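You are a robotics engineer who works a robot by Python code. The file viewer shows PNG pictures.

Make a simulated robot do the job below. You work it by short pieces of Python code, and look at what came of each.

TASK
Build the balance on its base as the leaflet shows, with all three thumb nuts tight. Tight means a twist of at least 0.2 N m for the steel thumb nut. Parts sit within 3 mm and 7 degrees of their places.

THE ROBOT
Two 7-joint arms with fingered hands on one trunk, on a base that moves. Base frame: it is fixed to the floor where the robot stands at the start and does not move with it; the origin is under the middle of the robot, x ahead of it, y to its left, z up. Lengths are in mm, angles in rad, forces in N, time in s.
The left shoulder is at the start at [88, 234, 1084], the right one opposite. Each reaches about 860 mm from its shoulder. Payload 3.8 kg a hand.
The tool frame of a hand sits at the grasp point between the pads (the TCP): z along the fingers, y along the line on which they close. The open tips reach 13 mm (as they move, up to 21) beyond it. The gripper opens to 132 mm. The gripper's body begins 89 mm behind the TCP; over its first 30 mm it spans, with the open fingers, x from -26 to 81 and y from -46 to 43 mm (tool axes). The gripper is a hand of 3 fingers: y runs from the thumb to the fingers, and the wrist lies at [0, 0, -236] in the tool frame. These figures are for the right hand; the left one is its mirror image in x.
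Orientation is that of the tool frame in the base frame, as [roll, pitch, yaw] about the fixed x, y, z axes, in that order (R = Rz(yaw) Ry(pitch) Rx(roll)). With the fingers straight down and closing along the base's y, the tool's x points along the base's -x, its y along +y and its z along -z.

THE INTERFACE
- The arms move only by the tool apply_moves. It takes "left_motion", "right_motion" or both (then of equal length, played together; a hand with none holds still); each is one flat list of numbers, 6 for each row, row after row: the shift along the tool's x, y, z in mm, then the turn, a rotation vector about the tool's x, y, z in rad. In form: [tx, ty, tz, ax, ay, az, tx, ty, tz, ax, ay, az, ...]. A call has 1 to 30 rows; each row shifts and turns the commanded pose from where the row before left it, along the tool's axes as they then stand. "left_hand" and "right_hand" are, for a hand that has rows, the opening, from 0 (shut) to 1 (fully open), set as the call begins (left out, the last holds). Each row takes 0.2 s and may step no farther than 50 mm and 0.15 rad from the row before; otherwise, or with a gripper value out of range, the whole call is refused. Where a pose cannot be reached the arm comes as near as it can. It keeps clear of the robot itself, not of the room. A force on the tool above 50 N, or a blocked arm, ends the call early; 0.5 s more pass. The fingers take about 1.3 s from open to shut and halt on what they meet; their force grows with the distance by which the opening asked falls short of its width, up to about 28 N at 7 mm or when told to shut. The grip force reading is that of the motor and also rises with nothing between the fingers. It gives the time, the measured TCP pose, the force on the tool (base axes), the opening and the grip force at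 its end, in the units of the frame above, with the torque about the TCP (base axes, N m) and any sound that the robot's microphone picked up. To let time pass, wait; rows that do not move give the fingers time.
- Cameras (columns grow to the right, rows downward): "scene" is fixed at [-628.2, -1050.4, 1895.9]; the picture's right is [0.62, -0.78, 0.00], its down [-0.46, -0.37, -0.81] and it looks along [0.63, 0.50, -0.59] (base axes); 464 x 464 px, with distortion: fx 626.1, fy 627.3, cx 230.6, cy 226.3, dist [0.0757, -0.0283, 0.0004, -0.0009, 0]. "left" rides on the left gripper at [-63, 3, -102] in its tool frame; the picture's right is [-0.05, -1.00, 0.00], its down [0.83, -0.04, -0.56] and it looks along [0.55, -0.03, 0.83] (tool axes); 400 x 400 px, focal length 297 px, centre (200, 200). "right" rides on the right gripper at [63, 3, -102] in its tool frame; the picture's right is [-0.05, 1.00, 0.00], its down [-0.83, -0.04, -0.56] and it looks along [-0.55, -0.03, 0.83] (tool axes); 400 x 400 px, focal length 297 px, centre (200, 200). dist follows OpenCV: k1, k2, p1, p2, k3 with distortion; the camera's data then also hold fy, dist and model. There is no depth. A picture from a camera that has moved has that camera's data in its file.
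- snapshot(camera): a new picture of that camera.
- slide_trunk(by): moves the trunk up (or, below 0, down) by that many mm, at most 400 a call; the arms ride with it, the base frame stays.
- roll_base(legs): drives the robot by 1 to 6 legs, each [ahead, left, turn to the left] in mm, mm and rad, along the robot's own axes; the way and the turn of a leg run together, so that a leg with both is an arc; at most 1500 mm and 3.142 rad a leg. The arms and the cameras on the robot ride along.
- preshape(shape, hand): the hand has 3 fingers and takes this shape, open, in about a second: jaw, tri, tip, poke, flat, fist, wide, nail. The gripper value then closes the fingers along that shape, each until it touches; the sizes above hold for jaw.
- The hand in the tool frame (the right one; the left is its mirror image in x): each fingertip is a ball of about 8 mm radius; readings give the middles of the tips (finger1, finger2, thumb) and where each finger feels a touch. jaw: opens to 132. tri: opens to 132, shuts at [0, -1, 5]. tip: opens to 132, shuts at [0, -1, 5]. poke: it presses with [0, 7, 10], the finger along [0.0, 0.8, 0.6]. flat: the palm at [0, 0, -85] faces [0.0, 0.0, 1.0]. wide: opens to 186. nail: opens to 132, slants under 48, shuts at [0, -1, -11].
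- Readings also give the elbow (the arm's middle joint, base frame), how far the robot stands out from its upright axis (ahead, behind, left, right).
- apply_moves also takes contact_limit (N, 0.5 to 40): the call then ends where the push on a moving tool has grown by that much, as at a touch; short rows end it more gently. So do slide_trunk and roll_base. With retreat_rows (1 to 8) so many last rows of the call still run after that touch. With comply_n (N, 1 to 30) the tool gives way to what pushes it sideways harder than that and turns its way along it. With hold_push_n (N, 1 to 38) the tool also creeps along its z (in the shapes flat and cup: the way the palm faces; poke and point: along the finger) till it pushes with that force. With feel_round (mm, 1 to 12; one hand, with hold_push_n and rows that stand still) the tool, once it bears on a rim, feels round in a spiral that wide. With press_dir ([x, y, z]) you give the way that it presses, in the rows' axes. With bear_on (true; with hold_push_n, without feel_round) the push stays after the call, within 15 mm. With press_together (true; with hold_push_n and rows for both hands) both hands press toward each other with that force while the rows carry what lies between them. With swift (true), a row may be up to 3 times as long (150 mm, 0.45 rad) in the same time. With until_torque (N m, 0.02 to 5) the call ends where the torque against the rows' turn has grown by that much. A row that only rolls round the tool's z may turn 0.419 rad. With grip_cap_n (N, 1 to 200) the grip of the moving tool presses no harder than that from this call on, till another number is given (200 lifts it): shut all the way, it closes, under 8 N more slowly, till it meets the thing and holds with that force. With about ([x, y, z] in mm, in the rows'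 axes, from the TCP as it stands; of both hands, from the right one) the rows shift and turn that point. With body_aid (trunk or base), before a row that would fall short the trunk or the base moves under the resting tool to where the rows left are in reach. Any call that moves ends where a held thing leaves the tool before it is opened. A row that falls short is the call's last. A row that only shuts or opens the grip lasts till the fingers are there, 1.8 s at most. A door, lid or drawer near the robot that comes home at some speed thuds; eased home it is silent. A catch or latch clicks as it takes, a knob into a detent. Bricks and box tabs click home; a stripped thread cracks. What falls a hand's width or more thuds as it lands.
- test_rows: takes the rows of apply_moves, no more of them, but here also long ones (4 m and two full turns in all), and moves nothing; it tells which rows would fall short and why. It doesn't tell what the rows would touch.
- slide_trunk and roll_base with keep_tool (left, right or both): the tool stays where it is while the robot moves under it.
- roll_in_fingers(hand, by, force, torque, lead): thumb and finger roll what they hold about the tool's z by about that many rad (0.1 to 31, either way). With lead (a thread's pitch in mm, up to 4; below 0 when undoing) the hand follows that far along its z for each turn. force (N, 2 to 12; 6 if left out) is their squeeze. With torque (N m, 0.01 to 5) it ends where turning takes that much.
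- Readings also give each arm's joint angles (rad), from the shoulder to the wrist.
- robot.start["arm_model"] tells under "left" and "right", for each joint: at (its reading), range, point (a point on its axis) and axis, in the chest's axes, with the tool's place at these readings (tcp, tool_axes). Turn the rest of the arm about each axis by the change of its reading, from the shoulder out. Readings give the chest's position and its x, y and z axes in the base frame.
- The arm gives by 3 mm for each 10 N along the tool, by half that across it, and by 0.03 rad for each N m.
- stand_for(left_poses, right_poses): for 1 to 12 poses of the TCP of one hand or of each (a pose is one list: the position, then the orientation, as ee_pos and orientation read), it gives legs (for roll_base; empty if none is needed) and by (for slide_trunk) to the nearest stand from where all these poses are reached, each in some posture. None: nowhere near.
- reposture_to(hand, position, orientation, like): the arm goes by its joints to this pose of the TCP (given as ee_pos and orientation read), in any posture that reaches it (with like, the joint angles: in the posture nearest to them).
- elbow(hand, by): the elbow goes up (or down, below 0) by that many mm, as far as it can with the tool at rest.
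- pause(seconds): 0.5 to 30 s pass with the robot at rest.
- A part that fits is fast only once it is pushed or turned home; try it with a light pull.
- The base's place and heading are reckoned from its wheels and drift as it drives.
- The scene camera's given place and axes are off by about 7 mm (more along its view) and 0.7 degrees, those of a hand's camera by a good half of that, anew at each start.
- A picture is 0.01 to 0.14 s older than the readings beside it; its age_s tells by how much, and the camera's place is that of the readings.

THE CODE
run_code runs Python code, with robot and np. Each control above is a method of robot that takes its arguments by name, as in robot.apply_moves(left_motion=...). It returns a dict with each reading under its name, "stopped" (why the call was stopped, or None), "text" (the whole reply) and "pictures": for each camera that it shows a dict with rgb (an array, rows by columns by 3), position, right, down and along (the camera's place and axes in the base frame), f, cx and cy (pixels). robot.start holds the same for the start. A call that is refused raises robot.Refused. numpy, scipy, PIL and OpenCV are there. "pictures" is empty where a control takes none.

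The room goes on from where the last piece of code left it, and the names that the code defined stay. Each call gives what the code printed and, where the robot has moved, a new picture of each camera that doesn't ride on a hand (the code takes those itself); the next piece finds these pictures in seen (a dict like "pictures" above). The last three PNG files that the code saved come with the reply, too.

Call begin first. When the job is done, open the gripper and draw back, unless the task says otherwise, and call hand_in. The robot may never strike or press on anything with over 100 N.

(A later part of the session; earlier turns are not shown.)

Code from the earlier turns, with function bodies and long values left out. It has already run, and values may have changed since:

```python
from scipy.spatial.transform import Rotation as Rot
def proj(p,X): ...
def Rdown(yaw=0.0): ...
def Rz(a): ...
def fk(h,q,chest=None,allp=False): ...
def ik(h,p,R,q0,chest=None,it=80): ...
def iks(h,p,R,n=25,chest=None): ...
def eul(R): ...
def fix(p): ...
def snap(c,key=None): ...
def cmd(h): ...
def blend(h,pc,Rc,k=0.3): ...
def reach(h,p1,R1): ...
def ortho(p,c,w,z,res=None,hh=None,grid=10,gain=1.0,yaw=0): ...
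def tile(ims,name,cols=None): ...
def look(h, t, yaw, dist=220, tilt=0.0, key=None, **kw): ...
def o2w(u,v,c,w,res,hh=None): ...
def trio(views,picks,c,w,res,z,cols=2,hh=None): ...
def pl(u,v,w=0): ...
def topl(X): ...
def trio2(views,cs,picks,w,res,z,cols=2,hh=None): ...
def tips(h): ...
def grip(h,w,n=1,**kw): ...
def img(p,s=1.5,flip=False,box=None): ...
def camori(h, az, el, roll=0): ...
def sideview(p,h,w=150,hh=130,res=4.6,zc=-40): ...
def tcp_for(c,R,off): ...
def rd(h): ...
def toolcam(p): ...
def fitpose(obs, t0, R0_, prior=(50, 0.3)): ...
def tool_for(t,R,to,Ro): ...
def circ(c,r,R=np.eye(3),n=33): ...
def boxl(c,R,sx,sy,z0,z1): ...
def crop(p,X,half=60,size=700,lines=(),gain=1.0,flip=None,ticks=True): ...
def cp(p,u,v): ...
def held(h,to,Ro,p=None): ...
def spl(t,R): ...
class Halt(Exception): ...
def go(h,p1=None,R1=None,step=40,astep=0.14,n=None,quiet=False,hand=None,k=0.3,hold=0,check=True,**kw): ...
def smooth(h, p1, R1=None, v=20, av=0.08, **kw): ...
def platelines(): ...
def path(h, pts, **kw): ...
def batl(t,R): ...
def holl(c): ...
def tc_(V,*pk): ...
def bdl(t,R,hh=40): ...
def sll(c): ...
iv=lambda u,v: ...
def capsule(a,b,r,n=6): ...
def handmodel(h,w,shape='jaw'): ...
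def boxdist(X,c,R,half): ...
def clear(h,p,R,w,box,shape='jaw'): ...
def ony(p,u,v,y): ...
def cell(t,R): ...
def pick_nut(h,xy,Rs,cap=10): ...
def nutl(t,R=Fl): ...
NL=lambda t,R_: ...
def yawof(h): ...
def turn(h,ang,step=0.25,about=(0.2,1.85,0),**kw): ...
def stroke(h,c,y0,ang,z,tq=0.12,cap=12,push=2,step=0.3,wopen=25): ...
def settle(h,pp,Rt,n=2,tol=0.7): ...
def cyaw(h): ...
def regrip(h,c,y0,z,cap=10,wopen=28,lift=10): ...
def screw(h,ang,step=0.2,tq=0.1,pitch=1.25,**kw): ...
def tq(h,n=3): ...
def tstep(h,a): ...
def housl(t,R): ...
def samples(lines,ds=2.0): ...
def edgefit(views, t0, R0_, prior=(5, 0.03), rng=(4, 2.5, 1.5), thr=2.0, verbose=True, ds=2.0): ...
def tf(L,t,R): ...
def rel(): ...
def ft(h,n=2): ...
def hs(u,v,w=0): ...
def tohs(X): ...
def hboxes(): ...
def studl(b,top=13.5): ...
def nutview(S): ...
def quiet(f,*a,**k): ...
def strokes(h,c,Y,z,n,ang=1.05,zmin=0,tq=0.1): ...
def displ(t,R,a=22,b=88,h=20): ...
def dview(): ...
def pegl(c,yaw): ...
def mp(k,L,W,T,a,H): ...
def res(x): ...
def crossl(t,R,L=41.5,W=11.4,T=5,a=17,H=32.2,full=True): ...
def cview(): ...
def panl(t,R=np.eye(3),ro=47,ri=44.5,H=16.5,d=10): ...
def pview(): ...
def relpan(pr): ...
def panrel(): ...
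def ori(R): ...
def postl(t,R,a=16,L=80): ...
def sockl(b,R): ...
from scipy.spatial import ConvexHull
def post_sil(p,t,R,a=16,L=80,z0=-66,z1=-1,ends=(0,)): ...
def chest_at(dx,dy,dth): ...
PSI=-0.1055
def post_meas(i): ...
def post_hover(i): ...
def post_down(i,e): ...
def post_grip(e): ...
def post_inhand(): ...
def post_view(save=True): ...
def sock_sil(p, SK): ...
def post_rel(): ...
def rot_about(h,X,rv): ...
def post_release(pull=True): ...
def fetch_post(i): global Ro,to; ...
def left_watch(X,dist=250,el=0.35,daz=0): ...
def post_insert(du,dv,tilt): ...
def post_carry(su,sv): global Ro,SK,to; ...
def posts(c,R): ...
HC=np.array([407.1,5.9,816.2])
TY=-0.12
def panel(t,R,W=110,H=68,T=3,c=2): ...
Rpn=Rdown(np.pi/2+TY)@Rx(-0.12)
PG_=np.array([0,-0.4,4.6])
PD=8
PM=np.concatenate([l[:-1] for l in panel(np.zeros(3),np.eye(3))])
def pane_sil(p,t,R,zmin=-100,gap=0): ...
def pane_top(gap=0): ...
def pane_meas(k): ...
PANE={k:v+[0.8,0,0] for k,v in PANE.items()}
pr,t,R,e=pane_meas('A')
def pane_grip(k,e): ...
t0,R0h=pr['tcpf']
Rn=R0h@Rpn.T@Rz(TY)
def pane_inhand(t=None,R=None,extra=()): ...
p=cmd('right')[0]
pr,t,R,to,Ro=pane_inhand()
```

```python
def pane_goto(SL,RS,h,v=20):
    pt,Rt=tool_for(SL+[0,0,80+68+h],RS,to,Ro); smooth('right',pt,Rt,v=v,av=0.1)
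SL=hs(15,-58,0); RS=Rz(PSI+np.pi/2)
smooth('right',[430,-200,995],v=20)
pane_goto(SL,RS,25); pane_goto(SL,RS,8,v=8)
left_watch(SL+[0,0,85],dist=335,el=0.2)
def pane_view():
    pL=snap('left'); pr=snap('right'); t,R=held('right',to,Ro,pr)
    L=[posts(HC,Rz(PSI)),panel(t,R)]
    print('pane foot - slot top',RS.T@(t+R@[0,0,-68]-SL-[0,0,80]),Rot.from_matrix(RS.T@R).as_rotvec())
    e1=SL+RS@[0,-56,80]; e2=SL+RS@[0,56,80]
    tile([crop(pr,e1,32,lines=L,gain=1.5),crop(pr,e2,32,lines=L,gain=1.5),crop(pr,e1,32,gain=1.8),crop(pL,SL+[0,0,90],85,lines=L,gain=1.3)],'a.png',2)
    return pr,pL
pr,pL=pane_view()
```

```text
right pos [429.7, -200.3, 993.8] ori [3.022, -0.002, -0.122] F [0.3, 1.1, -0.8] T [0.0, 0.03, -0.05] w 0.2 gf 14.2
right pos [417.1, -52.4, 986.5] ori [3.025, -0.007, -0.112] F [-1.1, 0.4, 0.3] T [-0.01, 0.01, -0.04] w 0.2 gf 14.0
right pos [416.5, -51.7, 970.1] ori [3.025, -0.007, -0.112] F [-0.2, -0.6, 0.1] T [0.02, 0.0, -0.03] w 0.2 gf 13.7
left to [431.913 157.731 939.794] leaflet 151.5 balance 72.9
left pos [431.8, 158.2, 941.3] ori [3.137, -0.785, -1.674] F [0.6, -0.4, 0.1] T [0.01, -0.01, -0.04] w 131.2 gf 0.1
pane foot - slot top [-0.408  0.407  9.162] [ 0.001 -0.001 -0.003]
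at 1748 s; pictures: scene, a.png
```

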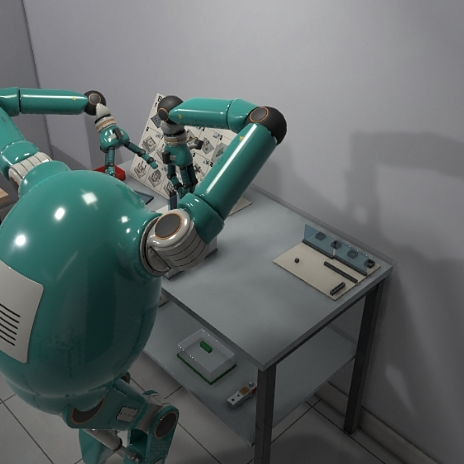

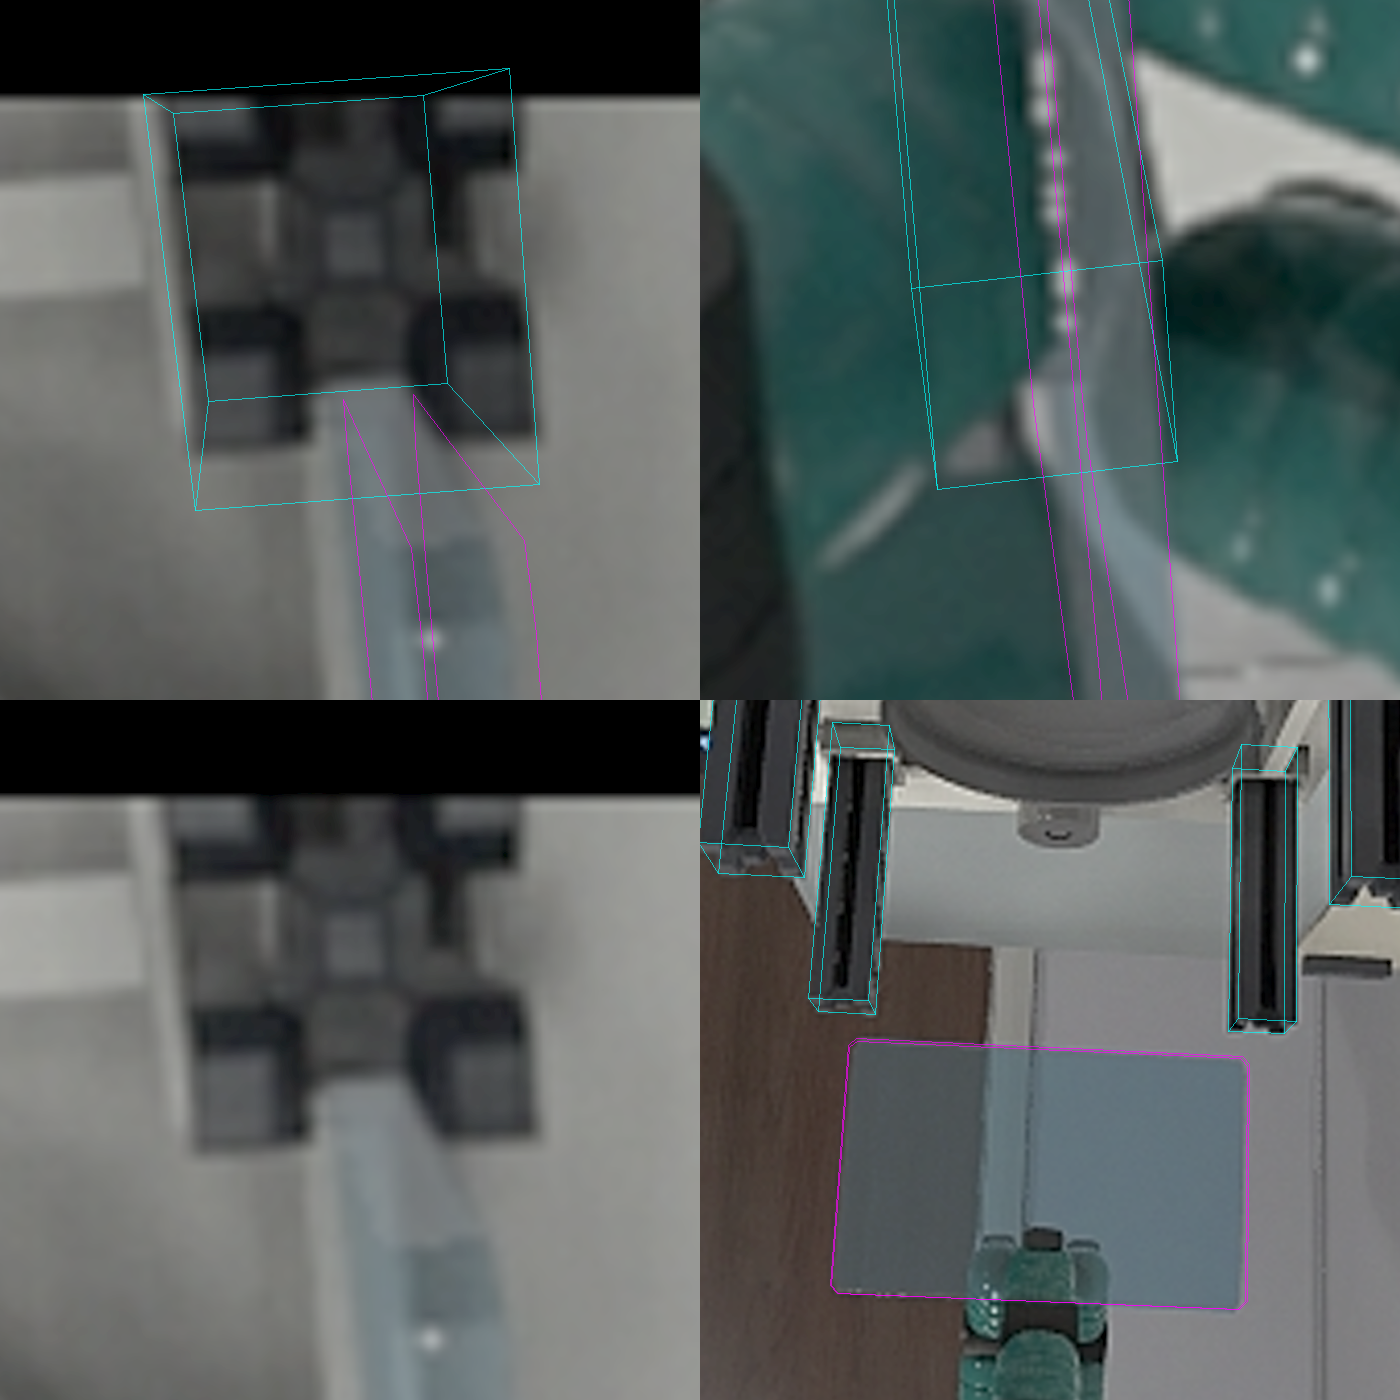

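```python
def pane_rel(ends,verbose=True):
    pL=snap('left'); pr=snap('right'); t,R=held('right',to,Ro,pr)
    tl,Rl_=edgefit([(pL,pane_sil(pL,t,R,gap=28))],t,R,prior=(np.array([2,0.3,2]),np.array([0.002,0.03,0.002])),ds=1,verbose=False)
    out=[]
    for su,sv in ends:
        c=hs(15+58*su,58*sv,80)
        tp,Rp_=edgefit([(pL,post_sil(pL,c,Rz(PSI),z0=-50,z1=-1,ends=(0,)))],c,Rz(PSI),prior=(np.array([2,0.3,1]),np.array([0.002,0.01,0.002])),ds=1,verbose=False); out.append(tp)
    mid=np.mean(out,0); f=RS.T@(tl+Rl_@[0,0,-68]-mid)
    print('left cam: foot - slot top',f,'post spacing',np.linalg.norm(out[0]-out[1]),'rot',Rot.from_matrix(RS.T@Rl_).as_rotvec())
    return pr,pL,f,tl,Rl_,out
pr,pL,f,tl,Rl_,out=pane_rel([(-1,-1),(1,-1)])
pr2,t,R,to2,Ro2=pane_inhand(*held('right',to,Ro,pr)); print(to,to2,Rot.from_matrix(Ro.T@Ro2).as_rotvec())
L=[sum([postl(c,Rz(PSI)) for c in out],[]),panel(tl,Rl_)]
tile([crop(pL,out[0],22,lines=L,gain=1.5),crop(pL,out[1],22,lines=L,gain=1.5),crop(pr2,[185,70],70,lines=[posts(HC,Rz(PSI)),panel(t,R)],gain=1.5),crop(pr2,[190,220],70,lines=[posts(HC,Rz(PSI)),panel(t,R)],gain=1.5)],'a.png',2)
```

```text
left cam: foot - slot top [-0.32  -0.614  9.387] post spacing 115.78074458764772 rot [-0.01  -0.002 -0.003]
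edgefit [415.732 -53.74  973.305] [-0.003 -0.007  0.012] n 404 med 0.14
[-0.792  1.422 -2.919] [-0.604  1.314 -2.873] [-0.007  0.002  0.012]
at 1748 s; pictures: a.png
```

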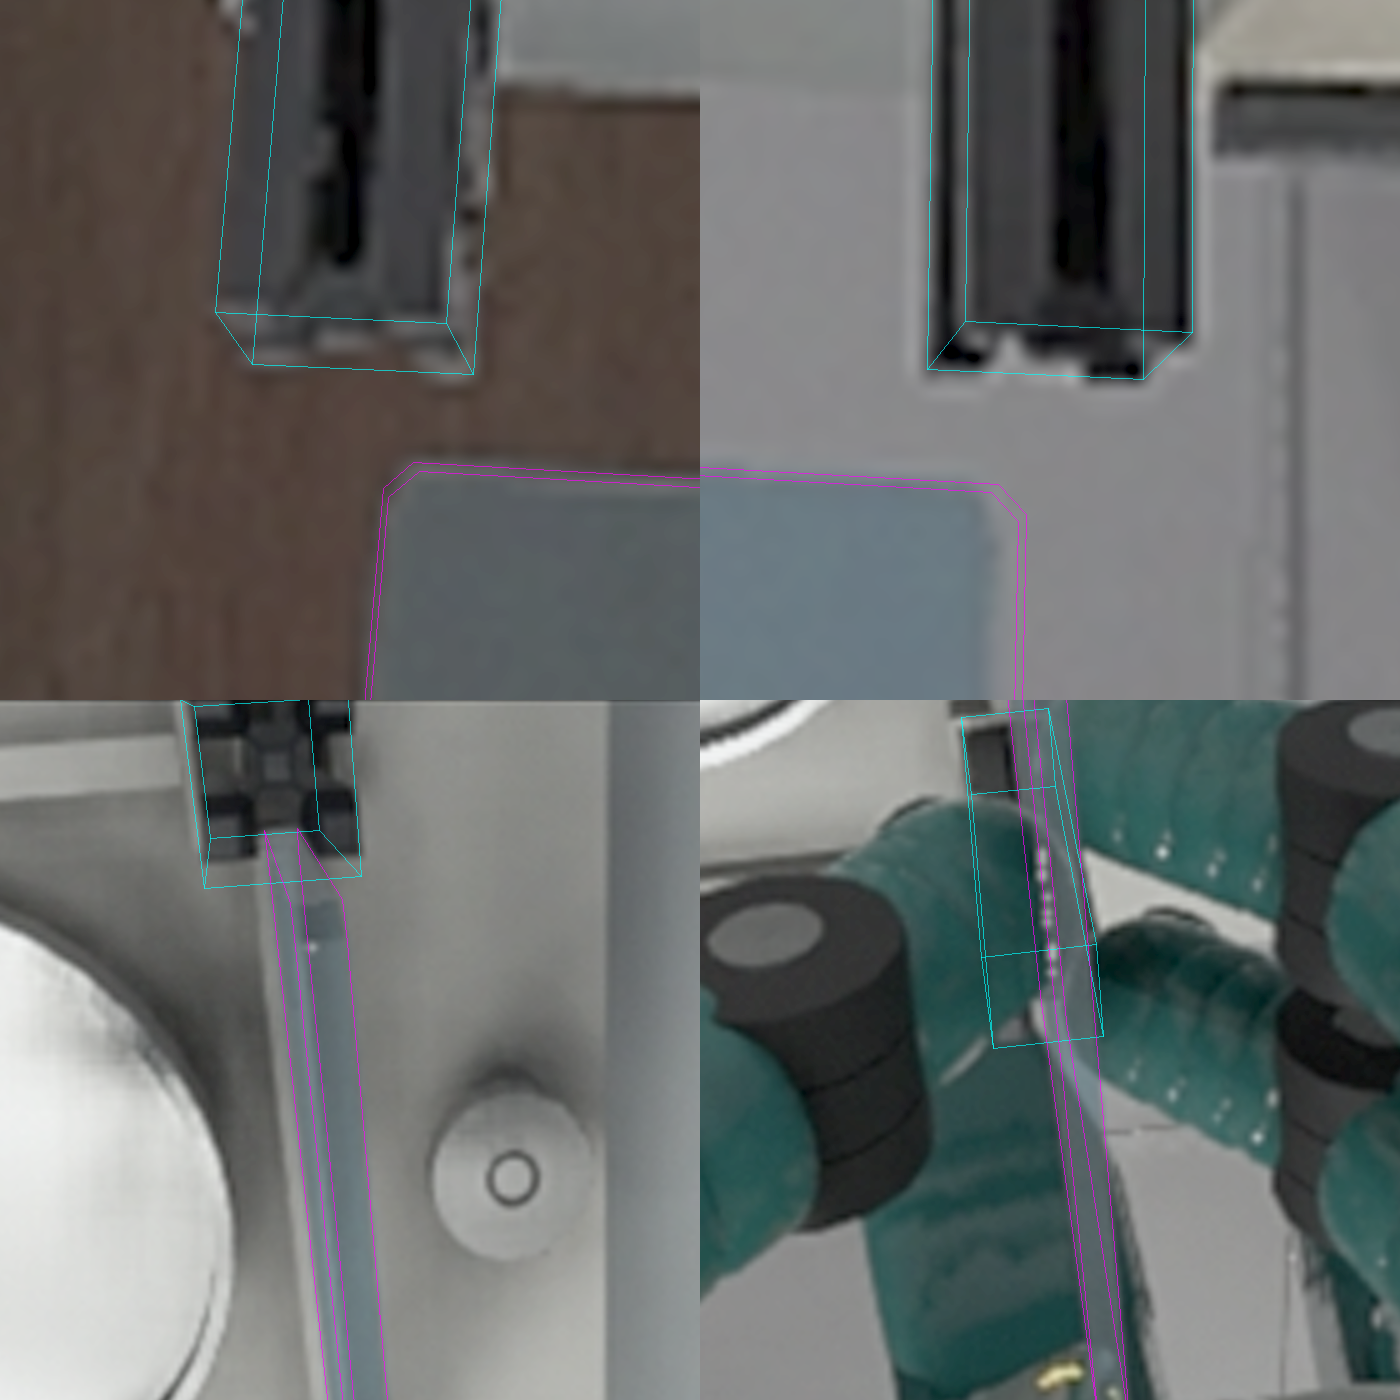

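```python
def panel(t,R,W=108,H=68,T=3,c=2):
    o=np.array([[-W/2+c,0],[W/2-c,0],[W/2,-c],[W/2,-H+c],[W/2-c,-H],[-W/2+c,-H],[-W/2,-H+c],[-W/2,-c],[-W/2+c,0]])
    return [np.c_[np.full(9,s*T/2),o]@R.T+t for s in (-1,1)]
PM=np.concatenate([l[:-1] for l in panel(np.zeros(3),np.eye(3))])
def pane_top(gap=0):
    L=[]
    for s in (-1.5,1.5): L+=[np.array([[s,-51,0],[s,-gap,0]]),np.array([[s,gap,0],[s,51,0]])]
    return L+[np.array([[-1,52,0],[1,52,0]])]*10
pr2,t,R,to,Ro=pane_inhand(t,R); print(to)
pr,pL,f,tl,Rl_,out=pane_rel([(-1,-1),(1,-1)])
t,R=held('right',to,Ro)
foot=t+R@[0,0,-68]; rv=Rot.from_matrix(RS@R.T).as_rotvec(); print(rv)
p1,R1=rot_about('right',foot,rv*[0.5,0.5,1])
go('right',p1+RS@[0,-f[1],-6],R1,n=4,hold=1,k=0,quiet=True)
pr,pL,f,tl,Rl_,out=pane_rel([(-1,-1),(1,-1)])
pr,pL=pane_view()
```

```text
edgefit [416.616 -53.853 972.724] [ 0.    -0.002 -0.   ] n 401 med 0.16
[ 0.284  1.259 -2.289]
left cam: foot - slot top [-0.715  0.545  9.305] post spacing 115.76973424857043 rot [-0.01   0.     0.008]
[ 0.     0.007 -0.007]
left cam: foot - slot top [-0.373 -0.764  3.334] post spacing 115.90240061362347 rot [-0.01  -0.001  0.008]
pane foot - slot top [-0.131 -2.997  1.858] [-0.007 -0.001  0.008]
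at 1749 s; pictures: scene, a.png
```

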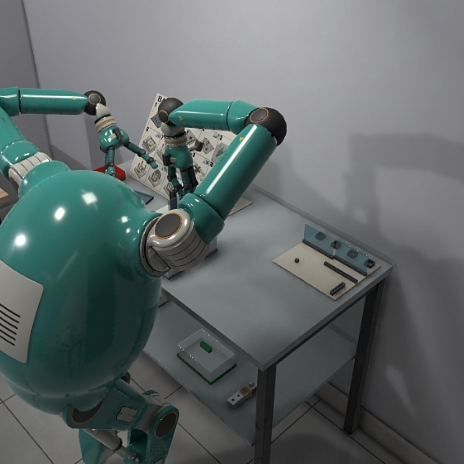

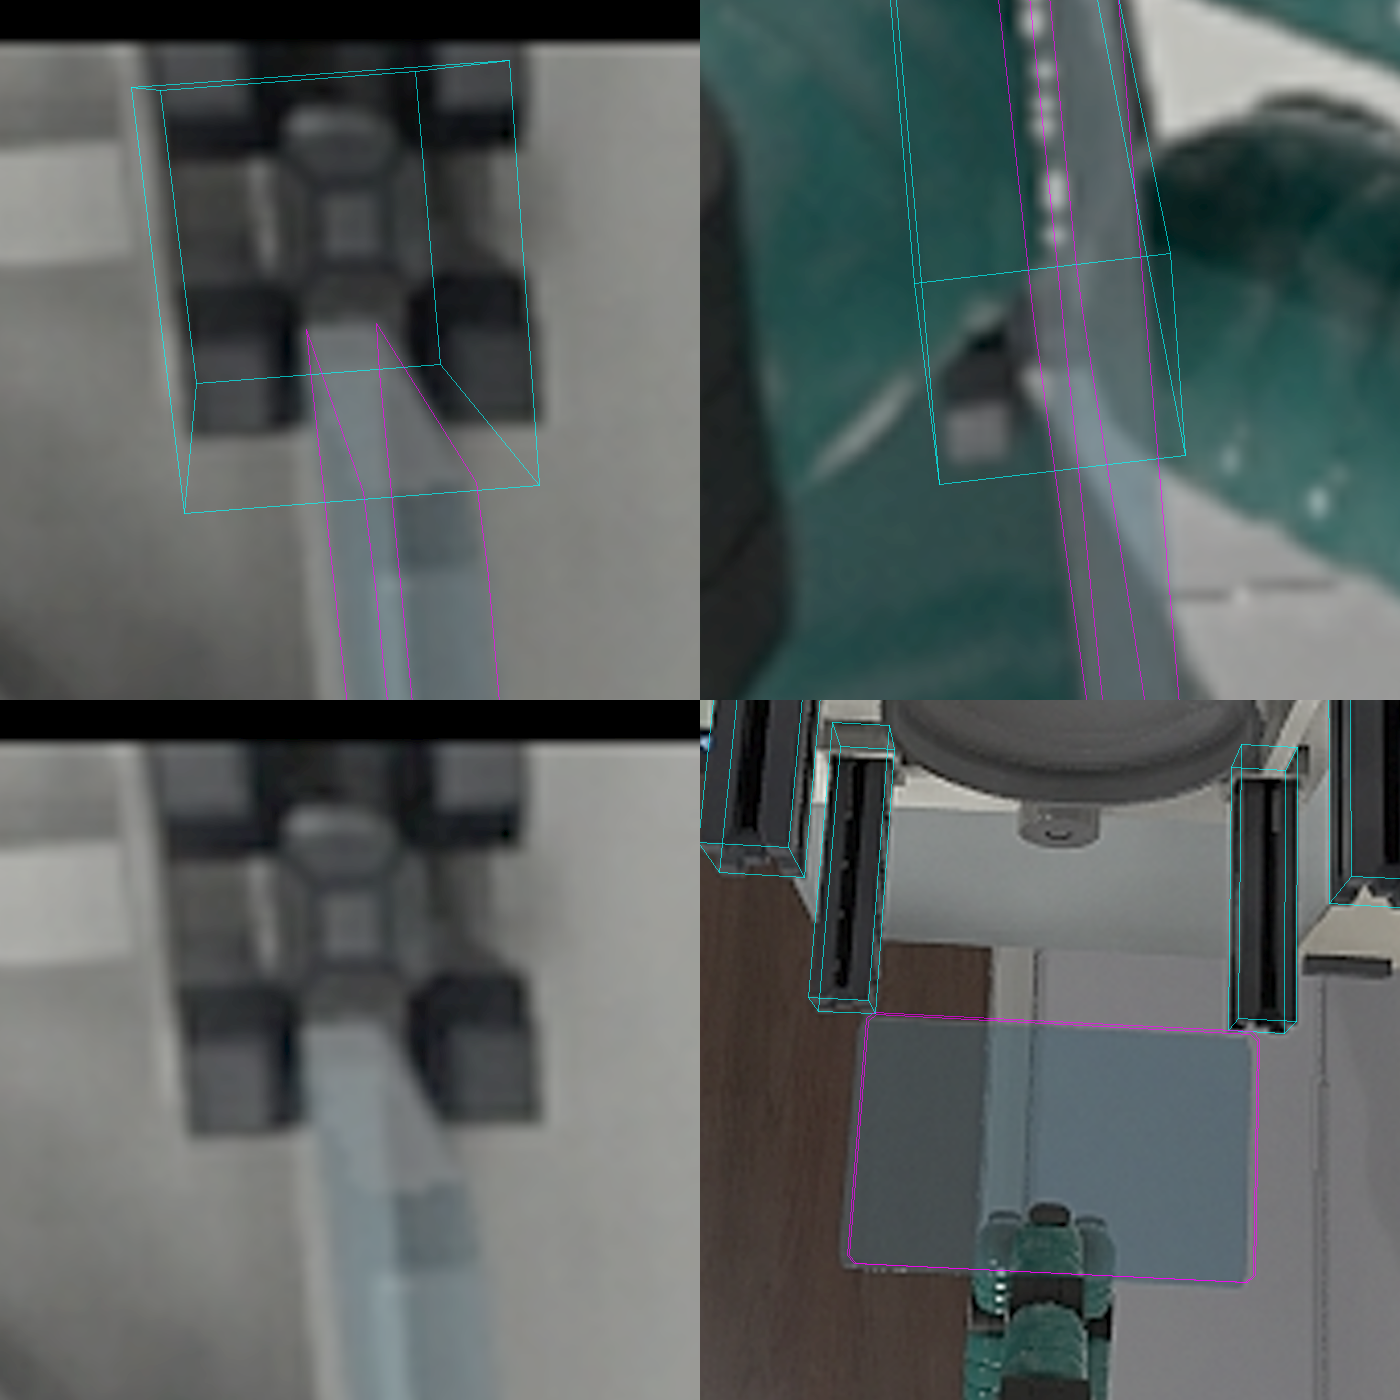

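```python
go('right',cmd('right')[0]+RS@[0,0.5,0],hold=1,k=0,quiet=True)
r=go('right',cmd('right')[0]+[0,0,-18],step=1.5,contact_limit=2.5,k=0); rd('right')
if not r.get('stopped'):
    r=go('right',cmd('right')[0]+[0,0,-58],step=2.5,contact_limit=3,k=0); rd('right')
pr,pL=pane_view()
```

```text
right pos [417.2, -51.5, 945.2] ori [3.024, -0.005, -0.112] F [-0.5, 0.0, 0.1] T [0.02, -0.04, 0.0] w 0.2 gf 14.7
tips [[11.9, 7.0, 5.4], [-12.6, 6.9, 5.3], [-0.1, -7.2, 4.1]] touch [[11.6, 2.2, 4.5], [-10.9, 1.0, 5.5], [0.3, -0.8, 4.9]] w 0.2 gf 14.7 F [-0.5, 0.0, 0.1] T [0.02, -0.04, 0.0] pos [417.2, -51.5, 945.2]
right pos [415.9, -50.2, 890.2] ori [3.024, -0.007, -0.111] F [0.5, -0.1, 1.3] T [0.0, -0.01, 0.02] w 0.2 gf 14.3
STOPPED: stopped in row 24 (right hand): the force on the tool changed by as much as was asked; the commanded pose now lies on the row's line, as far along as the tool got
tips [[11.9, 7.0, 5.4], [-12.6, 6.9, 5.3], [-0.1, -7.2, 4.1]] touch [[10.9, 1.9, 3.5], [-12.2, 2.5, 5.5], [0.6, -1.4, 5.5]] w 0.2 gf 14.3 F [0.5, -0.1, 1.3] T [0.0, -0.01, 0.02] pos [415.9, -50.2, 890.2]
  > stopped in row 24 (right hand): the force on the tool changed by as much as was asked; the commanded pose now lies on the row's line, as far along as the tool got
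pane foot - slot top [  0.952  -1.016 -72.221] [-0.007  0.001  0.009]
at 1757 s; pictures: scene, a.png
```

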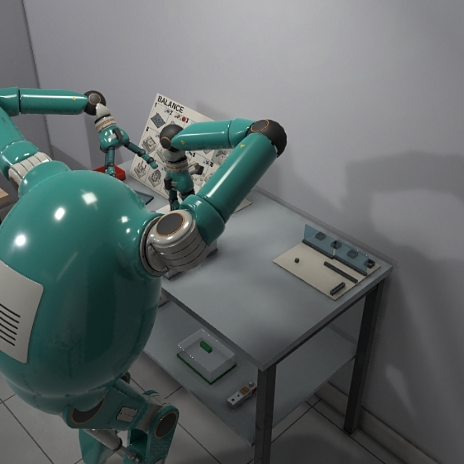

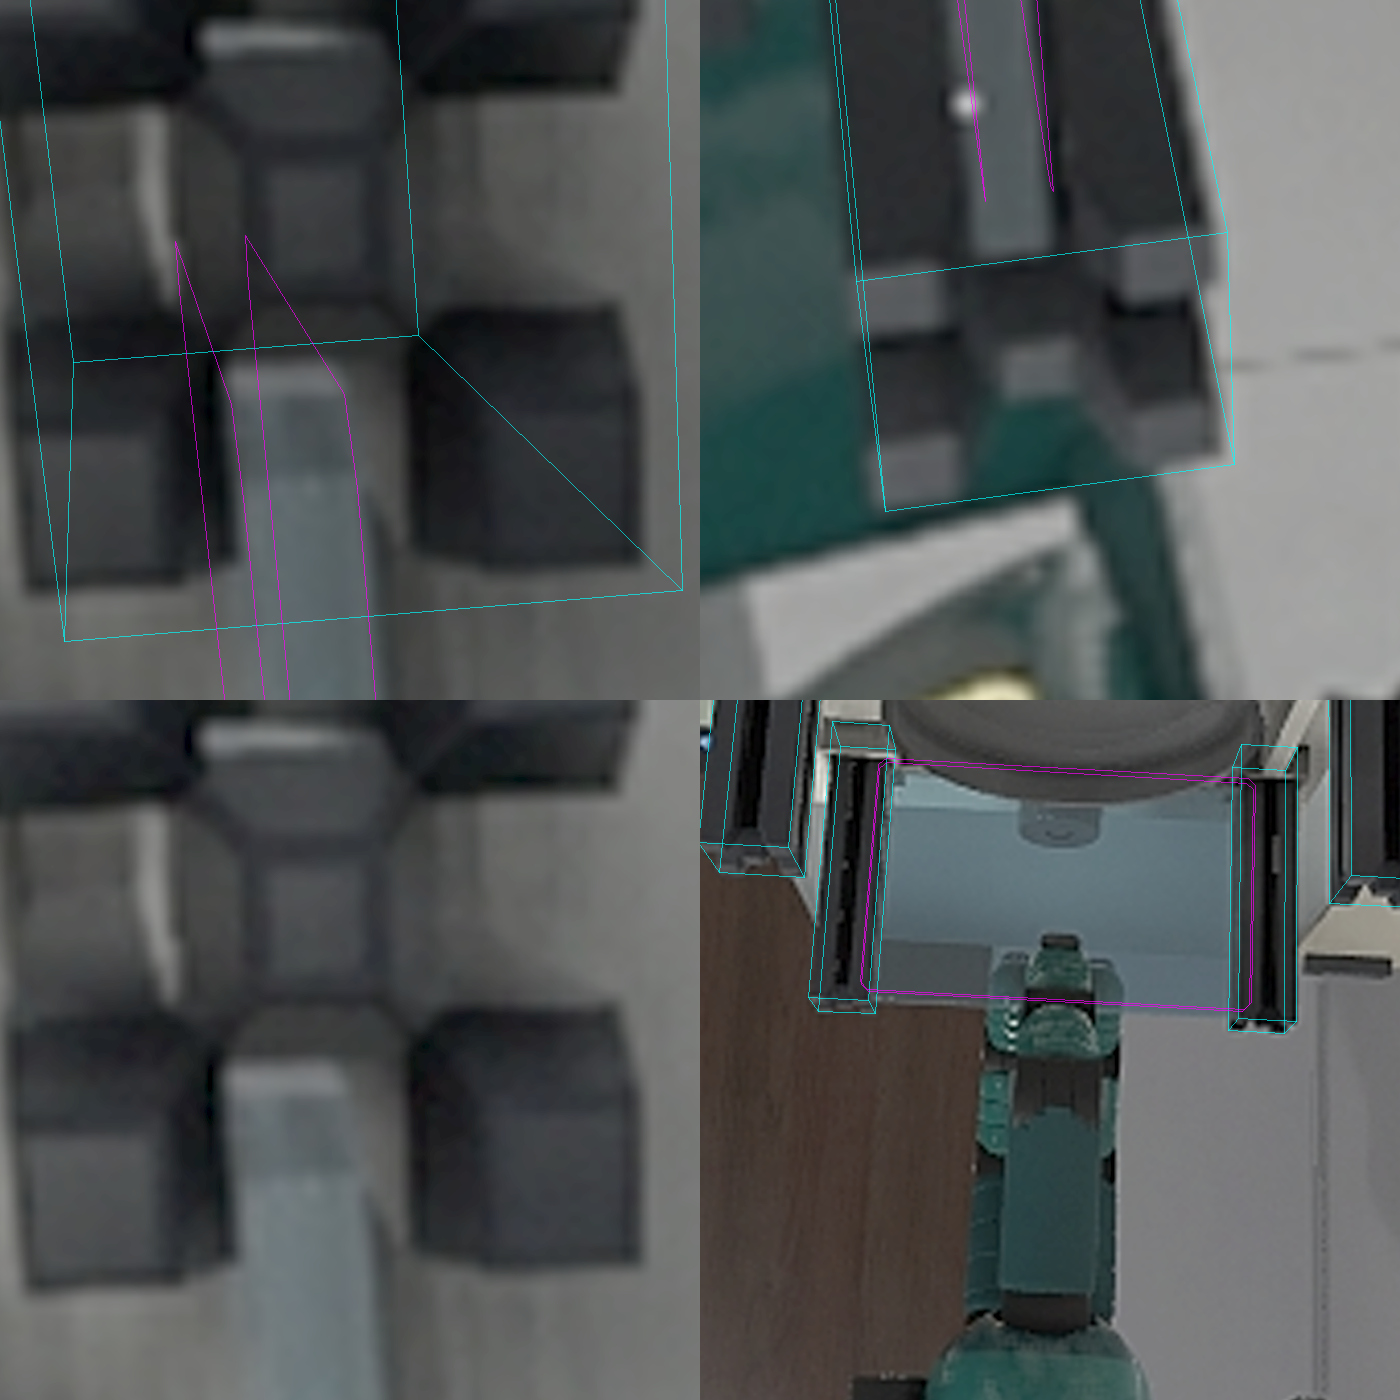

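```python
def pane_release():
    grip('right',16,n=2); rd('right')
    go('right',cmd('right')[0]+[0,0,24],step=4,quiet=True)
    smooth('right',cmd('right')[0]+[0,0,40])
    pL=snap('left'); pr=snap('right')
    L=[posts(HC,Rz(PSI)),panel(SL+[0,0,78],RS)]
    tile([crop(pr,SL+[0,0,70],130,lines=L,gain=1.3),crop(pL,SL+[0,0,50],95,lines=L,gain=1.3)],'b.png',2)
pane_release()
def pane_fetch(k):
    smooth('right',[520,-260,960],Rdown(2.0),v=30,av=0.12)
    pp=tcp_for(PANE[k]-[0,0,PD],Rpn,PG_)
    smooth('right',pp+[0,0,70],Rpn,v=25,av=0.12)
    smooth('right',pp+[0,0,32],Rpn,v=12)
    pr,t,R,e=pane_meas(k)
    tile([crop(pr,[185,80],80,lines=[panel(t,R)],gain=1.3),crop(pr,[185,200],80,lines=[panel(t,R)],gain=1.3)],'a.png')
    return e
PANE={k:v+[-1.4,-1.0,0] for k,v in PANE.items()}
e=pane_fetch('C')
```

```text
tips [[12.0, 16.0, 4.8], [-12.4, 16.1, 5.0], [0.4, -17.1, 3.6]] touch None w 16.3 gf 0.1 F [-0.6, -0.6, -0.6] T [0.02, -0.05, 0.02] pos [417.9, -50.8, 889.9]
right pos [417.2, -50.7, 954.8] ori [3.024, -0.007, -0.111] F [-0.2, -1.3, 1.2] T [0.01, -0.01, -0.01] w 16.3 gf 0.0
right pos [520.2, -261.6, 959.6] ori [3.139, -0.004, -1.144] F [0.8, 0.8, 0.4] T [0.03, 0.0, 0.03] w 16.3 gf 0.0
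right pos [670.2, -453.9, 890.5] ori [3.021, 0.004, -1.689] F [0.4, -0.6, -0.5] T [-0.02, 0.01, -0.01] w 16.3 gf 0.0
right pos [670.3, -455.1, 852.1] ori [3.021, 0.003, -1.689] F [0.0, -0.4, 0.2] T [-0.02, 0.0, 0.0] w 16.3 gf 0.0
edgefit [ 671.637 -454.356  824.002] [-0.     0.     0.001] n 82 med 0.35
grip point - hand [  1.936   0.439 -31.821]
at 1770 s; pictures: scene, b.png, a.png
```

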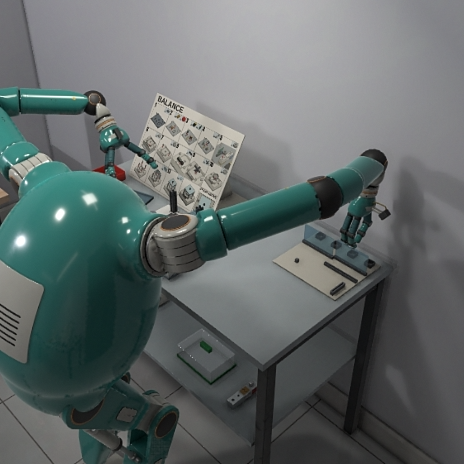

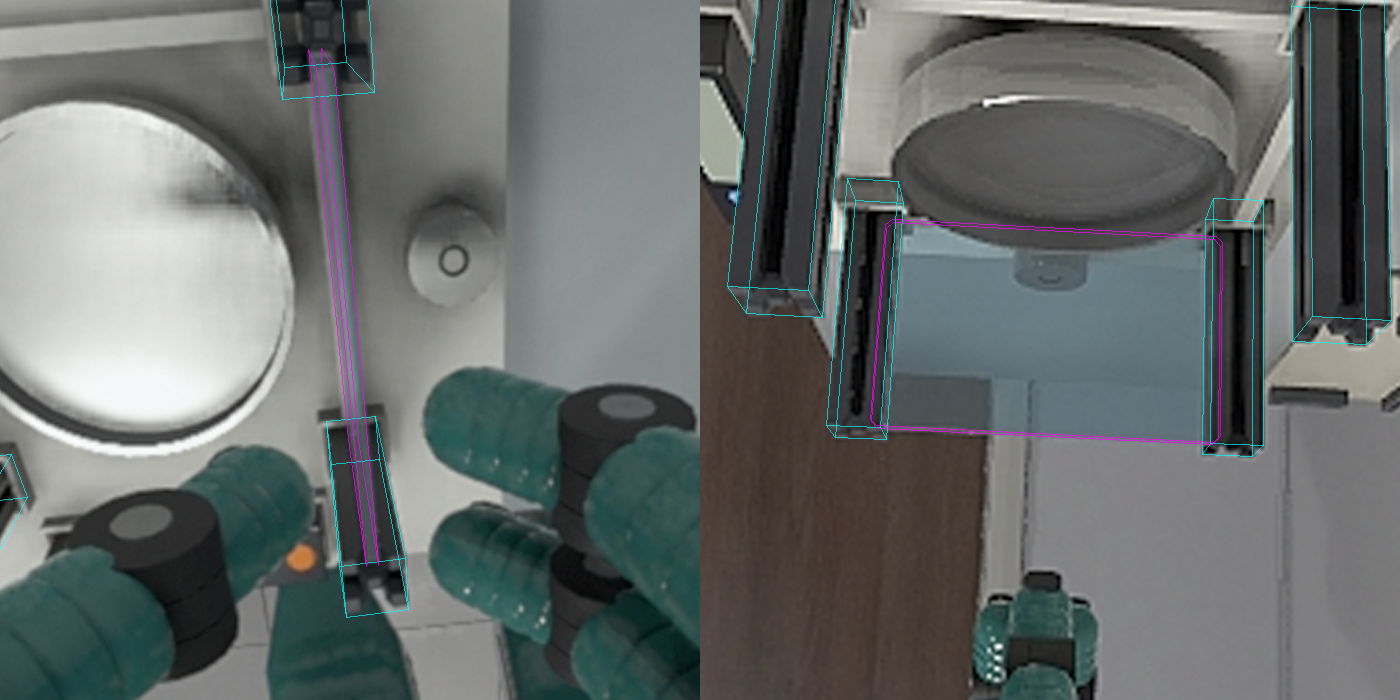

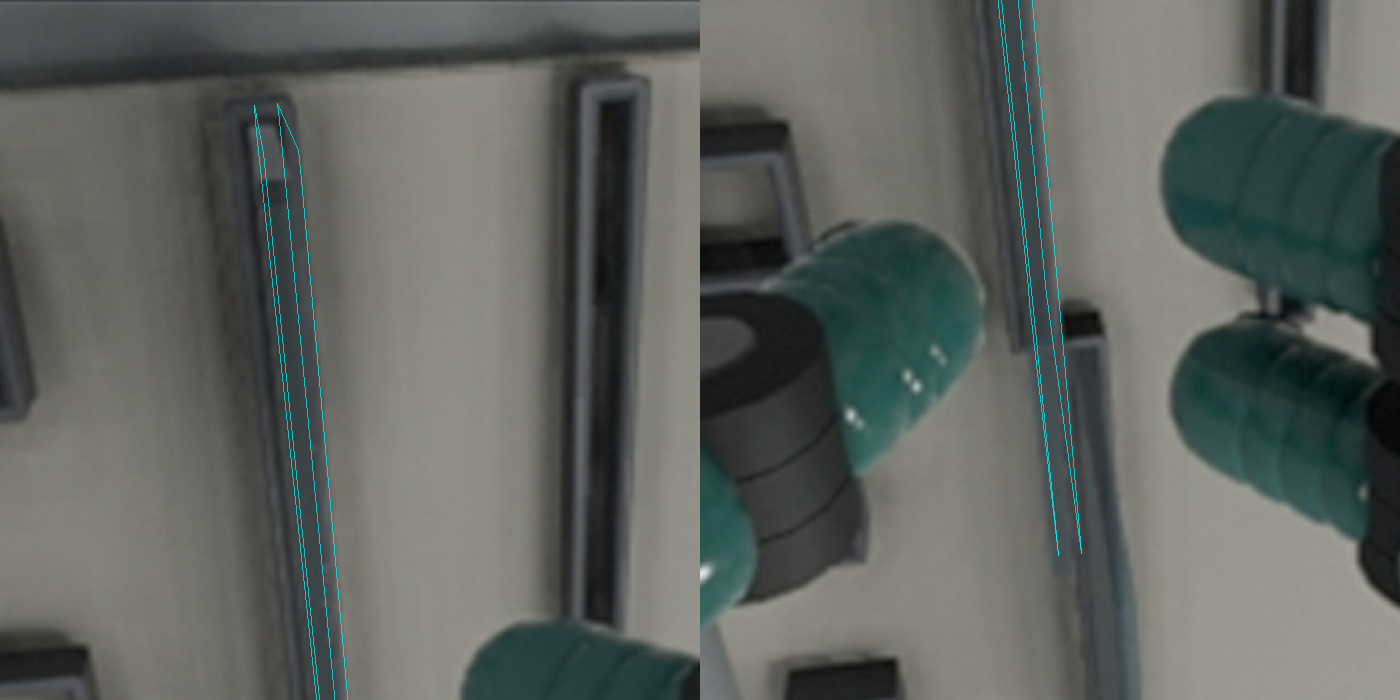

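```python
PANE['C']=np.array([672.6,-451.7,824]); PANE['B']=PANE['B']+[1.3,2.0,0]
go('right',cmd('right')[0]+[2.9,3.0,-6],k=0,hold=1,quiet=True,step=3)
pr,t,R,e=pane_meas('C')
tile([crop(pr,[185,80],80,lines=[panel(t,R)],gain=1.6),crop(pr,[185,200],80,lines=[panel(t,R)],gain=1.6),crop(pr,[185,80],80,gain=1.6),crop(pr,[185,200],80,gain=1.6)],'a.png',2)
```

```text
edgefit [ 673.469 -451.446  824.177] [ 0.     0.    -0.006] n 167 med 0.25
grip point - hand [  0.993   2.266 -26.049]
at 1771 s; pictures: scene, a.png
```

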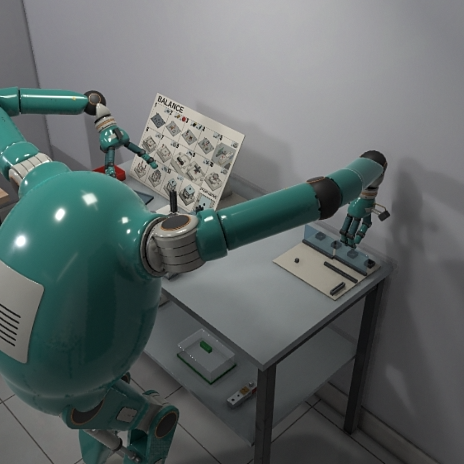

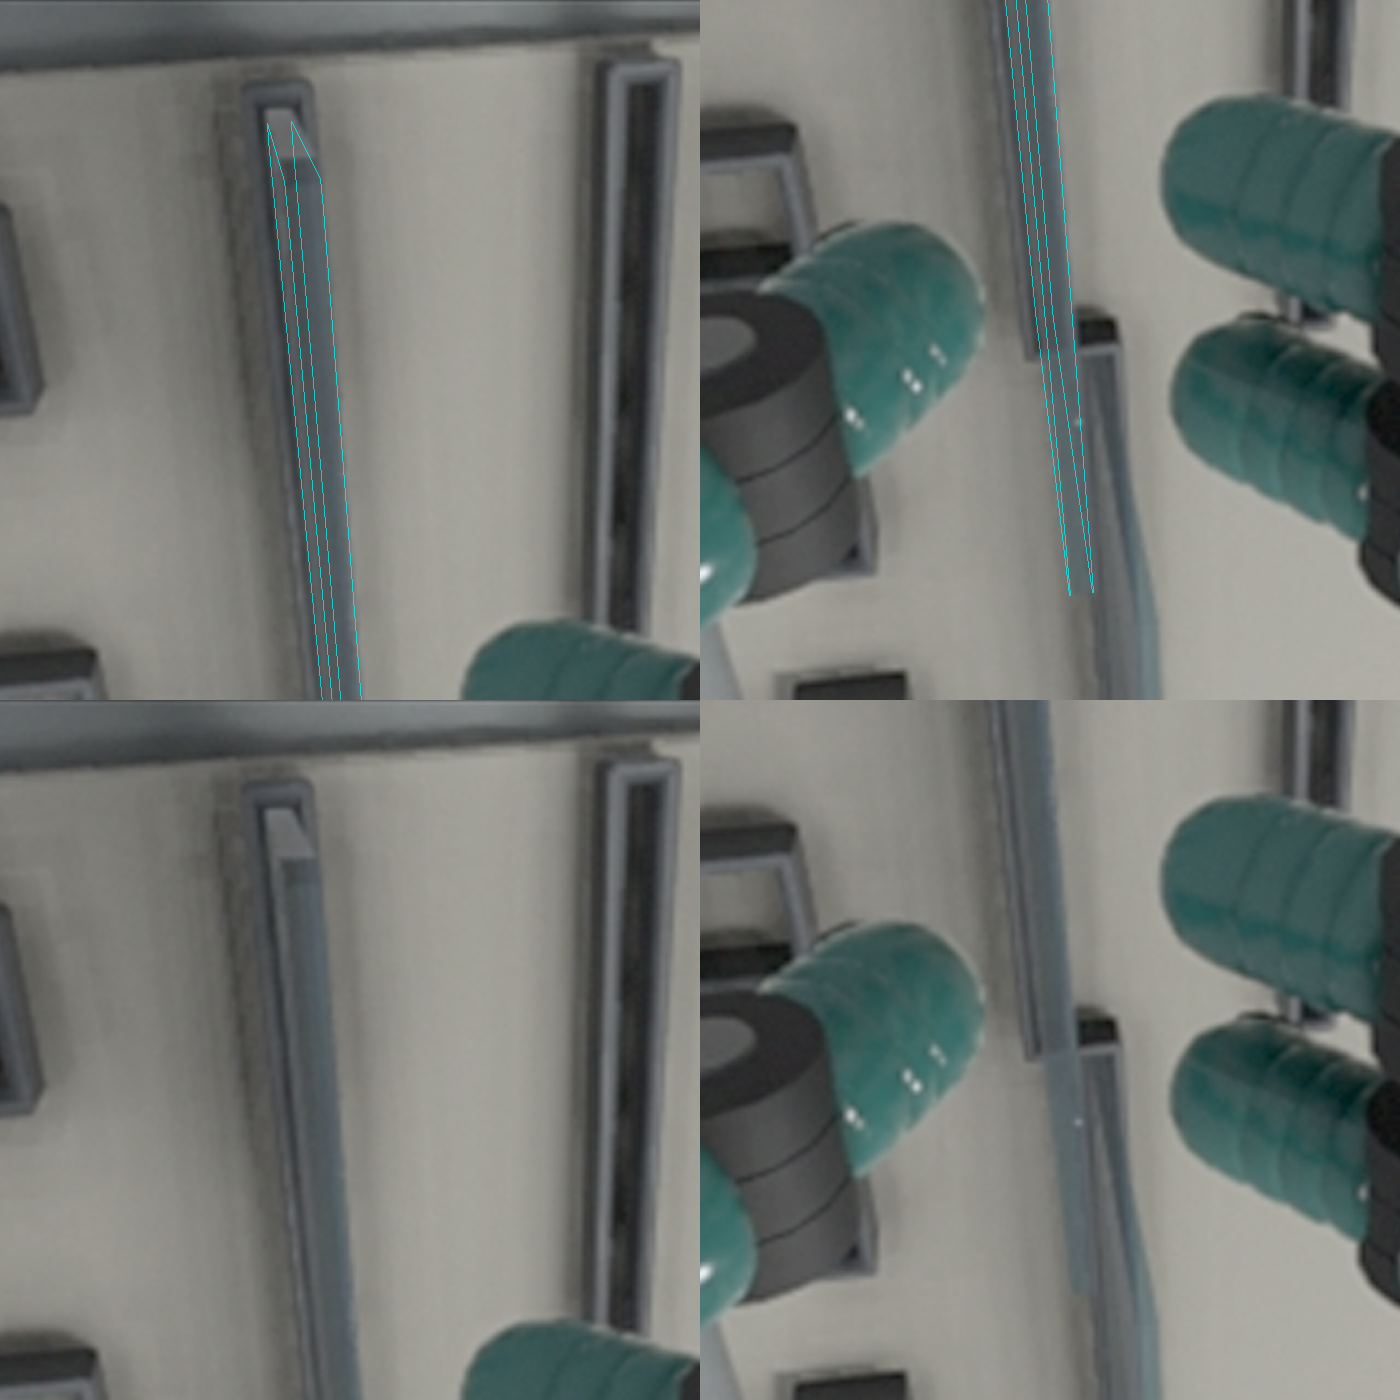

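```python
PANE['C']=np.array([673.4,-452.3,824])
pane_grip('C',np.array([1.0,1.0,0]))
p=cmd('right')[0]; smooth('right',[p[0],p[1],915],v=12)
smooth('right',[480,-260,950],v=20,av=0.1)
pr,t,R,to,Ro=pane_inhand(); print(to,Rot.from_matrix(R@Rz(-TY)).as_rotvec())
tile([crop(pr,[185,100],90,lines=[panel(t,R)],gain=1.3),crop(pr,[185,210],90,lines=[panel(t,R)],gain=1.3)],'a.png',2)
```

```text
edgefit [ 673.126 -450.576  824.279] [ 0.    -0.    -0.004] n 188 med 0.28
grip point - hand [ -0.8     0.658 -13.486]
edgefit [ 673.72  -452.318  824.117] [0.   0.   0.01] n 148 med 0.45
grip point - hand [ 1.044 -0.537  0.204]
tips [[11.7, 7.9, 4.7], [-12.0, 8.4, 6.5], [-0.1, -8.0, 4.2]] touch [[11.5, 1.4, 5.1], [-10.8, 2.1, 6.0], [-0.1, -0.9, 4.8]] w 0.0 gf 6.2 F [0.0, -0.5, -0.3] T [-0.02, -0.01, -0.04] pos [674.6, -451.6, 821.8]
tips [[11.7, 7.9, 4.7], [-11.9, 6.7, 4.9], [-0.1, -8.0, 4.2]] touch [[11.3, 1.7, 4.1], [-11.3, 2.4, 4.9], [0.3, -1.8, 4.9]] w 0.0 gf 10.0 F [-0.6, -0.8, -0.4] T [-0.01, 0.0, 0.01] pos [674.7, -451.6, 821.7]
tips [[11.7, 7.9, 4.7], [-11.9, 6.7, 4.9], [-0.1, -8.0, 4.2]] touch [[12.1, 2.0, 4.8], [-11.2, 2.2, 5.2], [-1.1, -1.3, 4.8]] w 0.0 gf 10.3 F [0.0, 0.2, 0.3] T [0.0, 0.02, -0.03] pos [675.0, -451.5, 837.1]
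tips [[12.2, 7.3, 4.6], [-11.9, 6.7, 4.9], [-0.2, -7.2, 3.3]] touch [[11.7, 1.6, 4.7], [-10.8, 2.1, 5.1], [-0.3, -0.9, 4.8]] w 0.0 gf 14.4 F [0.4, -0.3, 0.4] T [-0.01, 0.0, -0.03] pos [675.0, -451.5, 836.7]
right pos [675.1, -450.7, 914.9] ori [3.019, 0.001, -1.696] F [-0.6, 0.1, -1.5] T [0.01, 0.0, 0.0] w 0.0 gf 14.1
right pos [478.9, -260.8, 948.2] ori [3.019, 0.001, -1.696] F [-0.2, 0.3, 0.1] T [0.01, 0.02, -0.01] w 0.0 gf 13.7
edgefit [ 478.535 -262.909  953.309] [ 0.013  0.019 -0.014] n 430 med 0.13
[ 2.573  0.986 -4.641] [ 0.014  0.021 -0.02 ]
at 1786 s; pictures: scene, a.png
```

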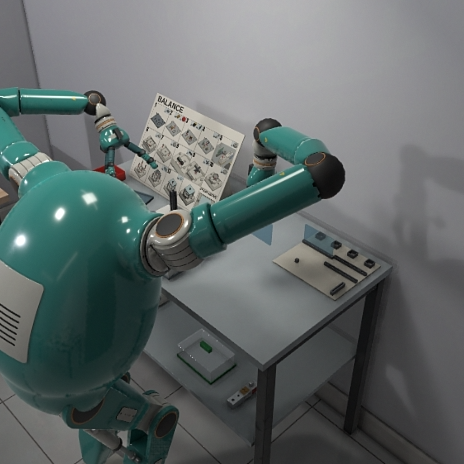

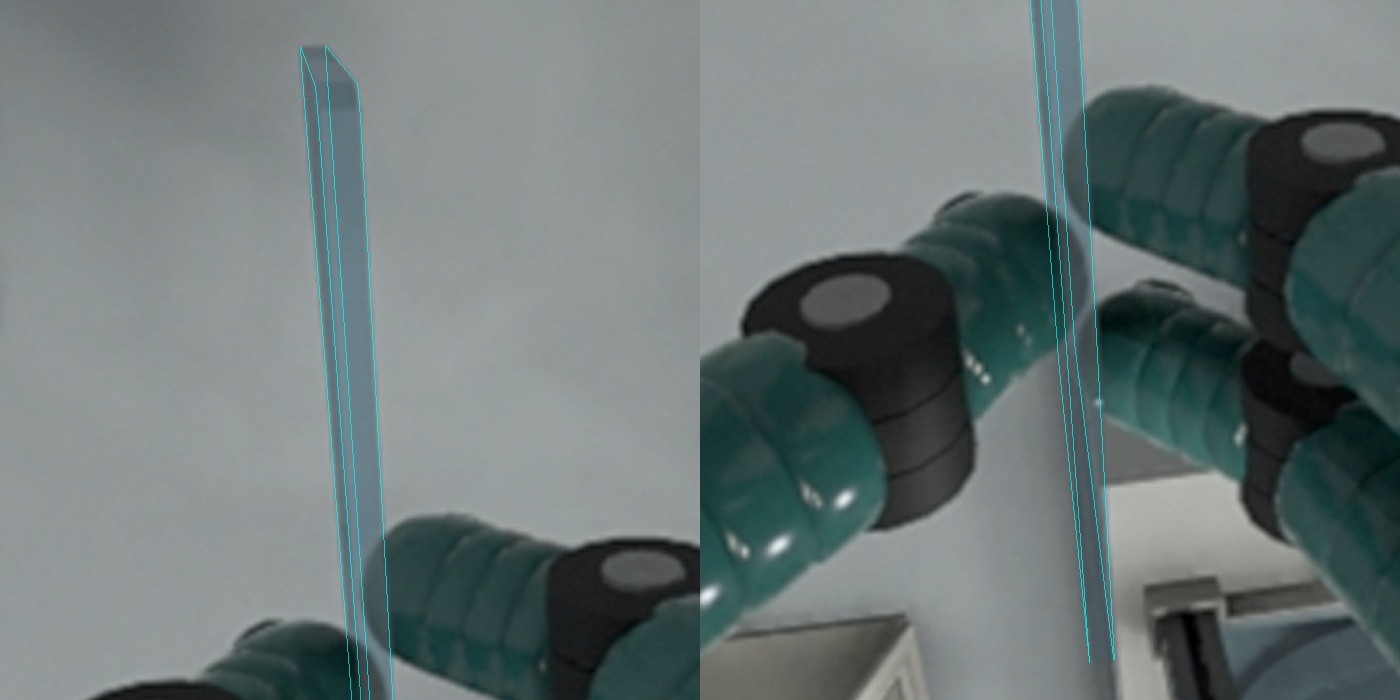

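```python
def pane_fit2():
    global to,Ro
    pL=snap('left'); t,R=held('right',to,Ro)
    pr=snap('right'); t0,R0h=pr['tcpf']; t,R=held('right',to,Ro,pr)
    tl,Rl_=edgefit([(pL,pane_sil(pL,t,R,gap=28))],t,R,prior=(np.array([3,0.3,3]),np.array([0.003,0.05,0.003])),ds=1,rng=(5,2.5,1.5))
    pr,t2,R2,to,Ro=pane_inhand(tl,Rl_,extra=[pL]); print(to,Rot.from_matrix(Rz(-PSI)@R2@Rz(-np.pi/2)).as_rotvec())
    return [crop(pL,t2-[0,0,34],75,lines=[panel(t2,R2)],gain=1.3),crop(pr,[185,150],130,lines=[panel(t2,R2)],gain=1.3)]
smooth('right',[440,-160,995],v=20)
pane_goto(hs(15,-20,0),Rz(PSI+np.pi/2),22)
tile(pane_fit2(),'b.png')
SL=hs(73,0,0); RS=Rz(PSI)
pane_goto(SL,RS,22); pane_goto(SL,RS,6,v=8)
left_watch(SL+[0,0,85],dist=290,el=0.3,daz=0.0)
pr,pL=pane_view()
```

```text
right pos [439.1, -159.3, 994.1] ori [3.019, 0.001, -1.696] F [0.1, -0.7, -0.6] T [-0.02, -0.03, 0.04] w 0.0 gf 14.1
right pos [417.8, -14.4, 982.5] ori [3.039, -0.008, -0.091] F [0.1, -0.4, 0.0] T [0.01, -0.01, 0.04] w 0.0 gf 13.8
edgefit [419.428 -15.801 985.996] [-0.001 -0.012 -0.   ] n 320 med 0.16
edgefit [419.555 -15.309 986.028] [-0.005  0.     0.014] n 781 med 0.19
[ 1.721  0.817 -3.717] [-0.007 -0.008  0.013]
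right pos [480.2, -0.8, 982.6] ori [3.043, 0.0, -1.675] F [-0.5, 0.1, -0.2] T [0.02, -0.01, 0.0] w 0.0 gf 14.0
right pos [480.8, -0.8, 965.9] ori [3.045, 0.0, -1.674] F [0.6, -0.9, 0.7] T [0.01, 0.02, 0.05] w 0.0 gf 14.6
left to [491.9   161.549 947.443] leaflet 104.0 balance 83.8
left pos [490.1, 161.1, 948.6] ori [3.139, -0.685, -1.676] F [0.3, -0.5, 0.6] T [-0.03, 0.03, 0.01] w 131.2 gf 0.1
pane foot - slot top [0.2   0.136 5.801] [-0.001  0.001  0.002]
at 1801 s; pictures: scene, b.png, a.png
```

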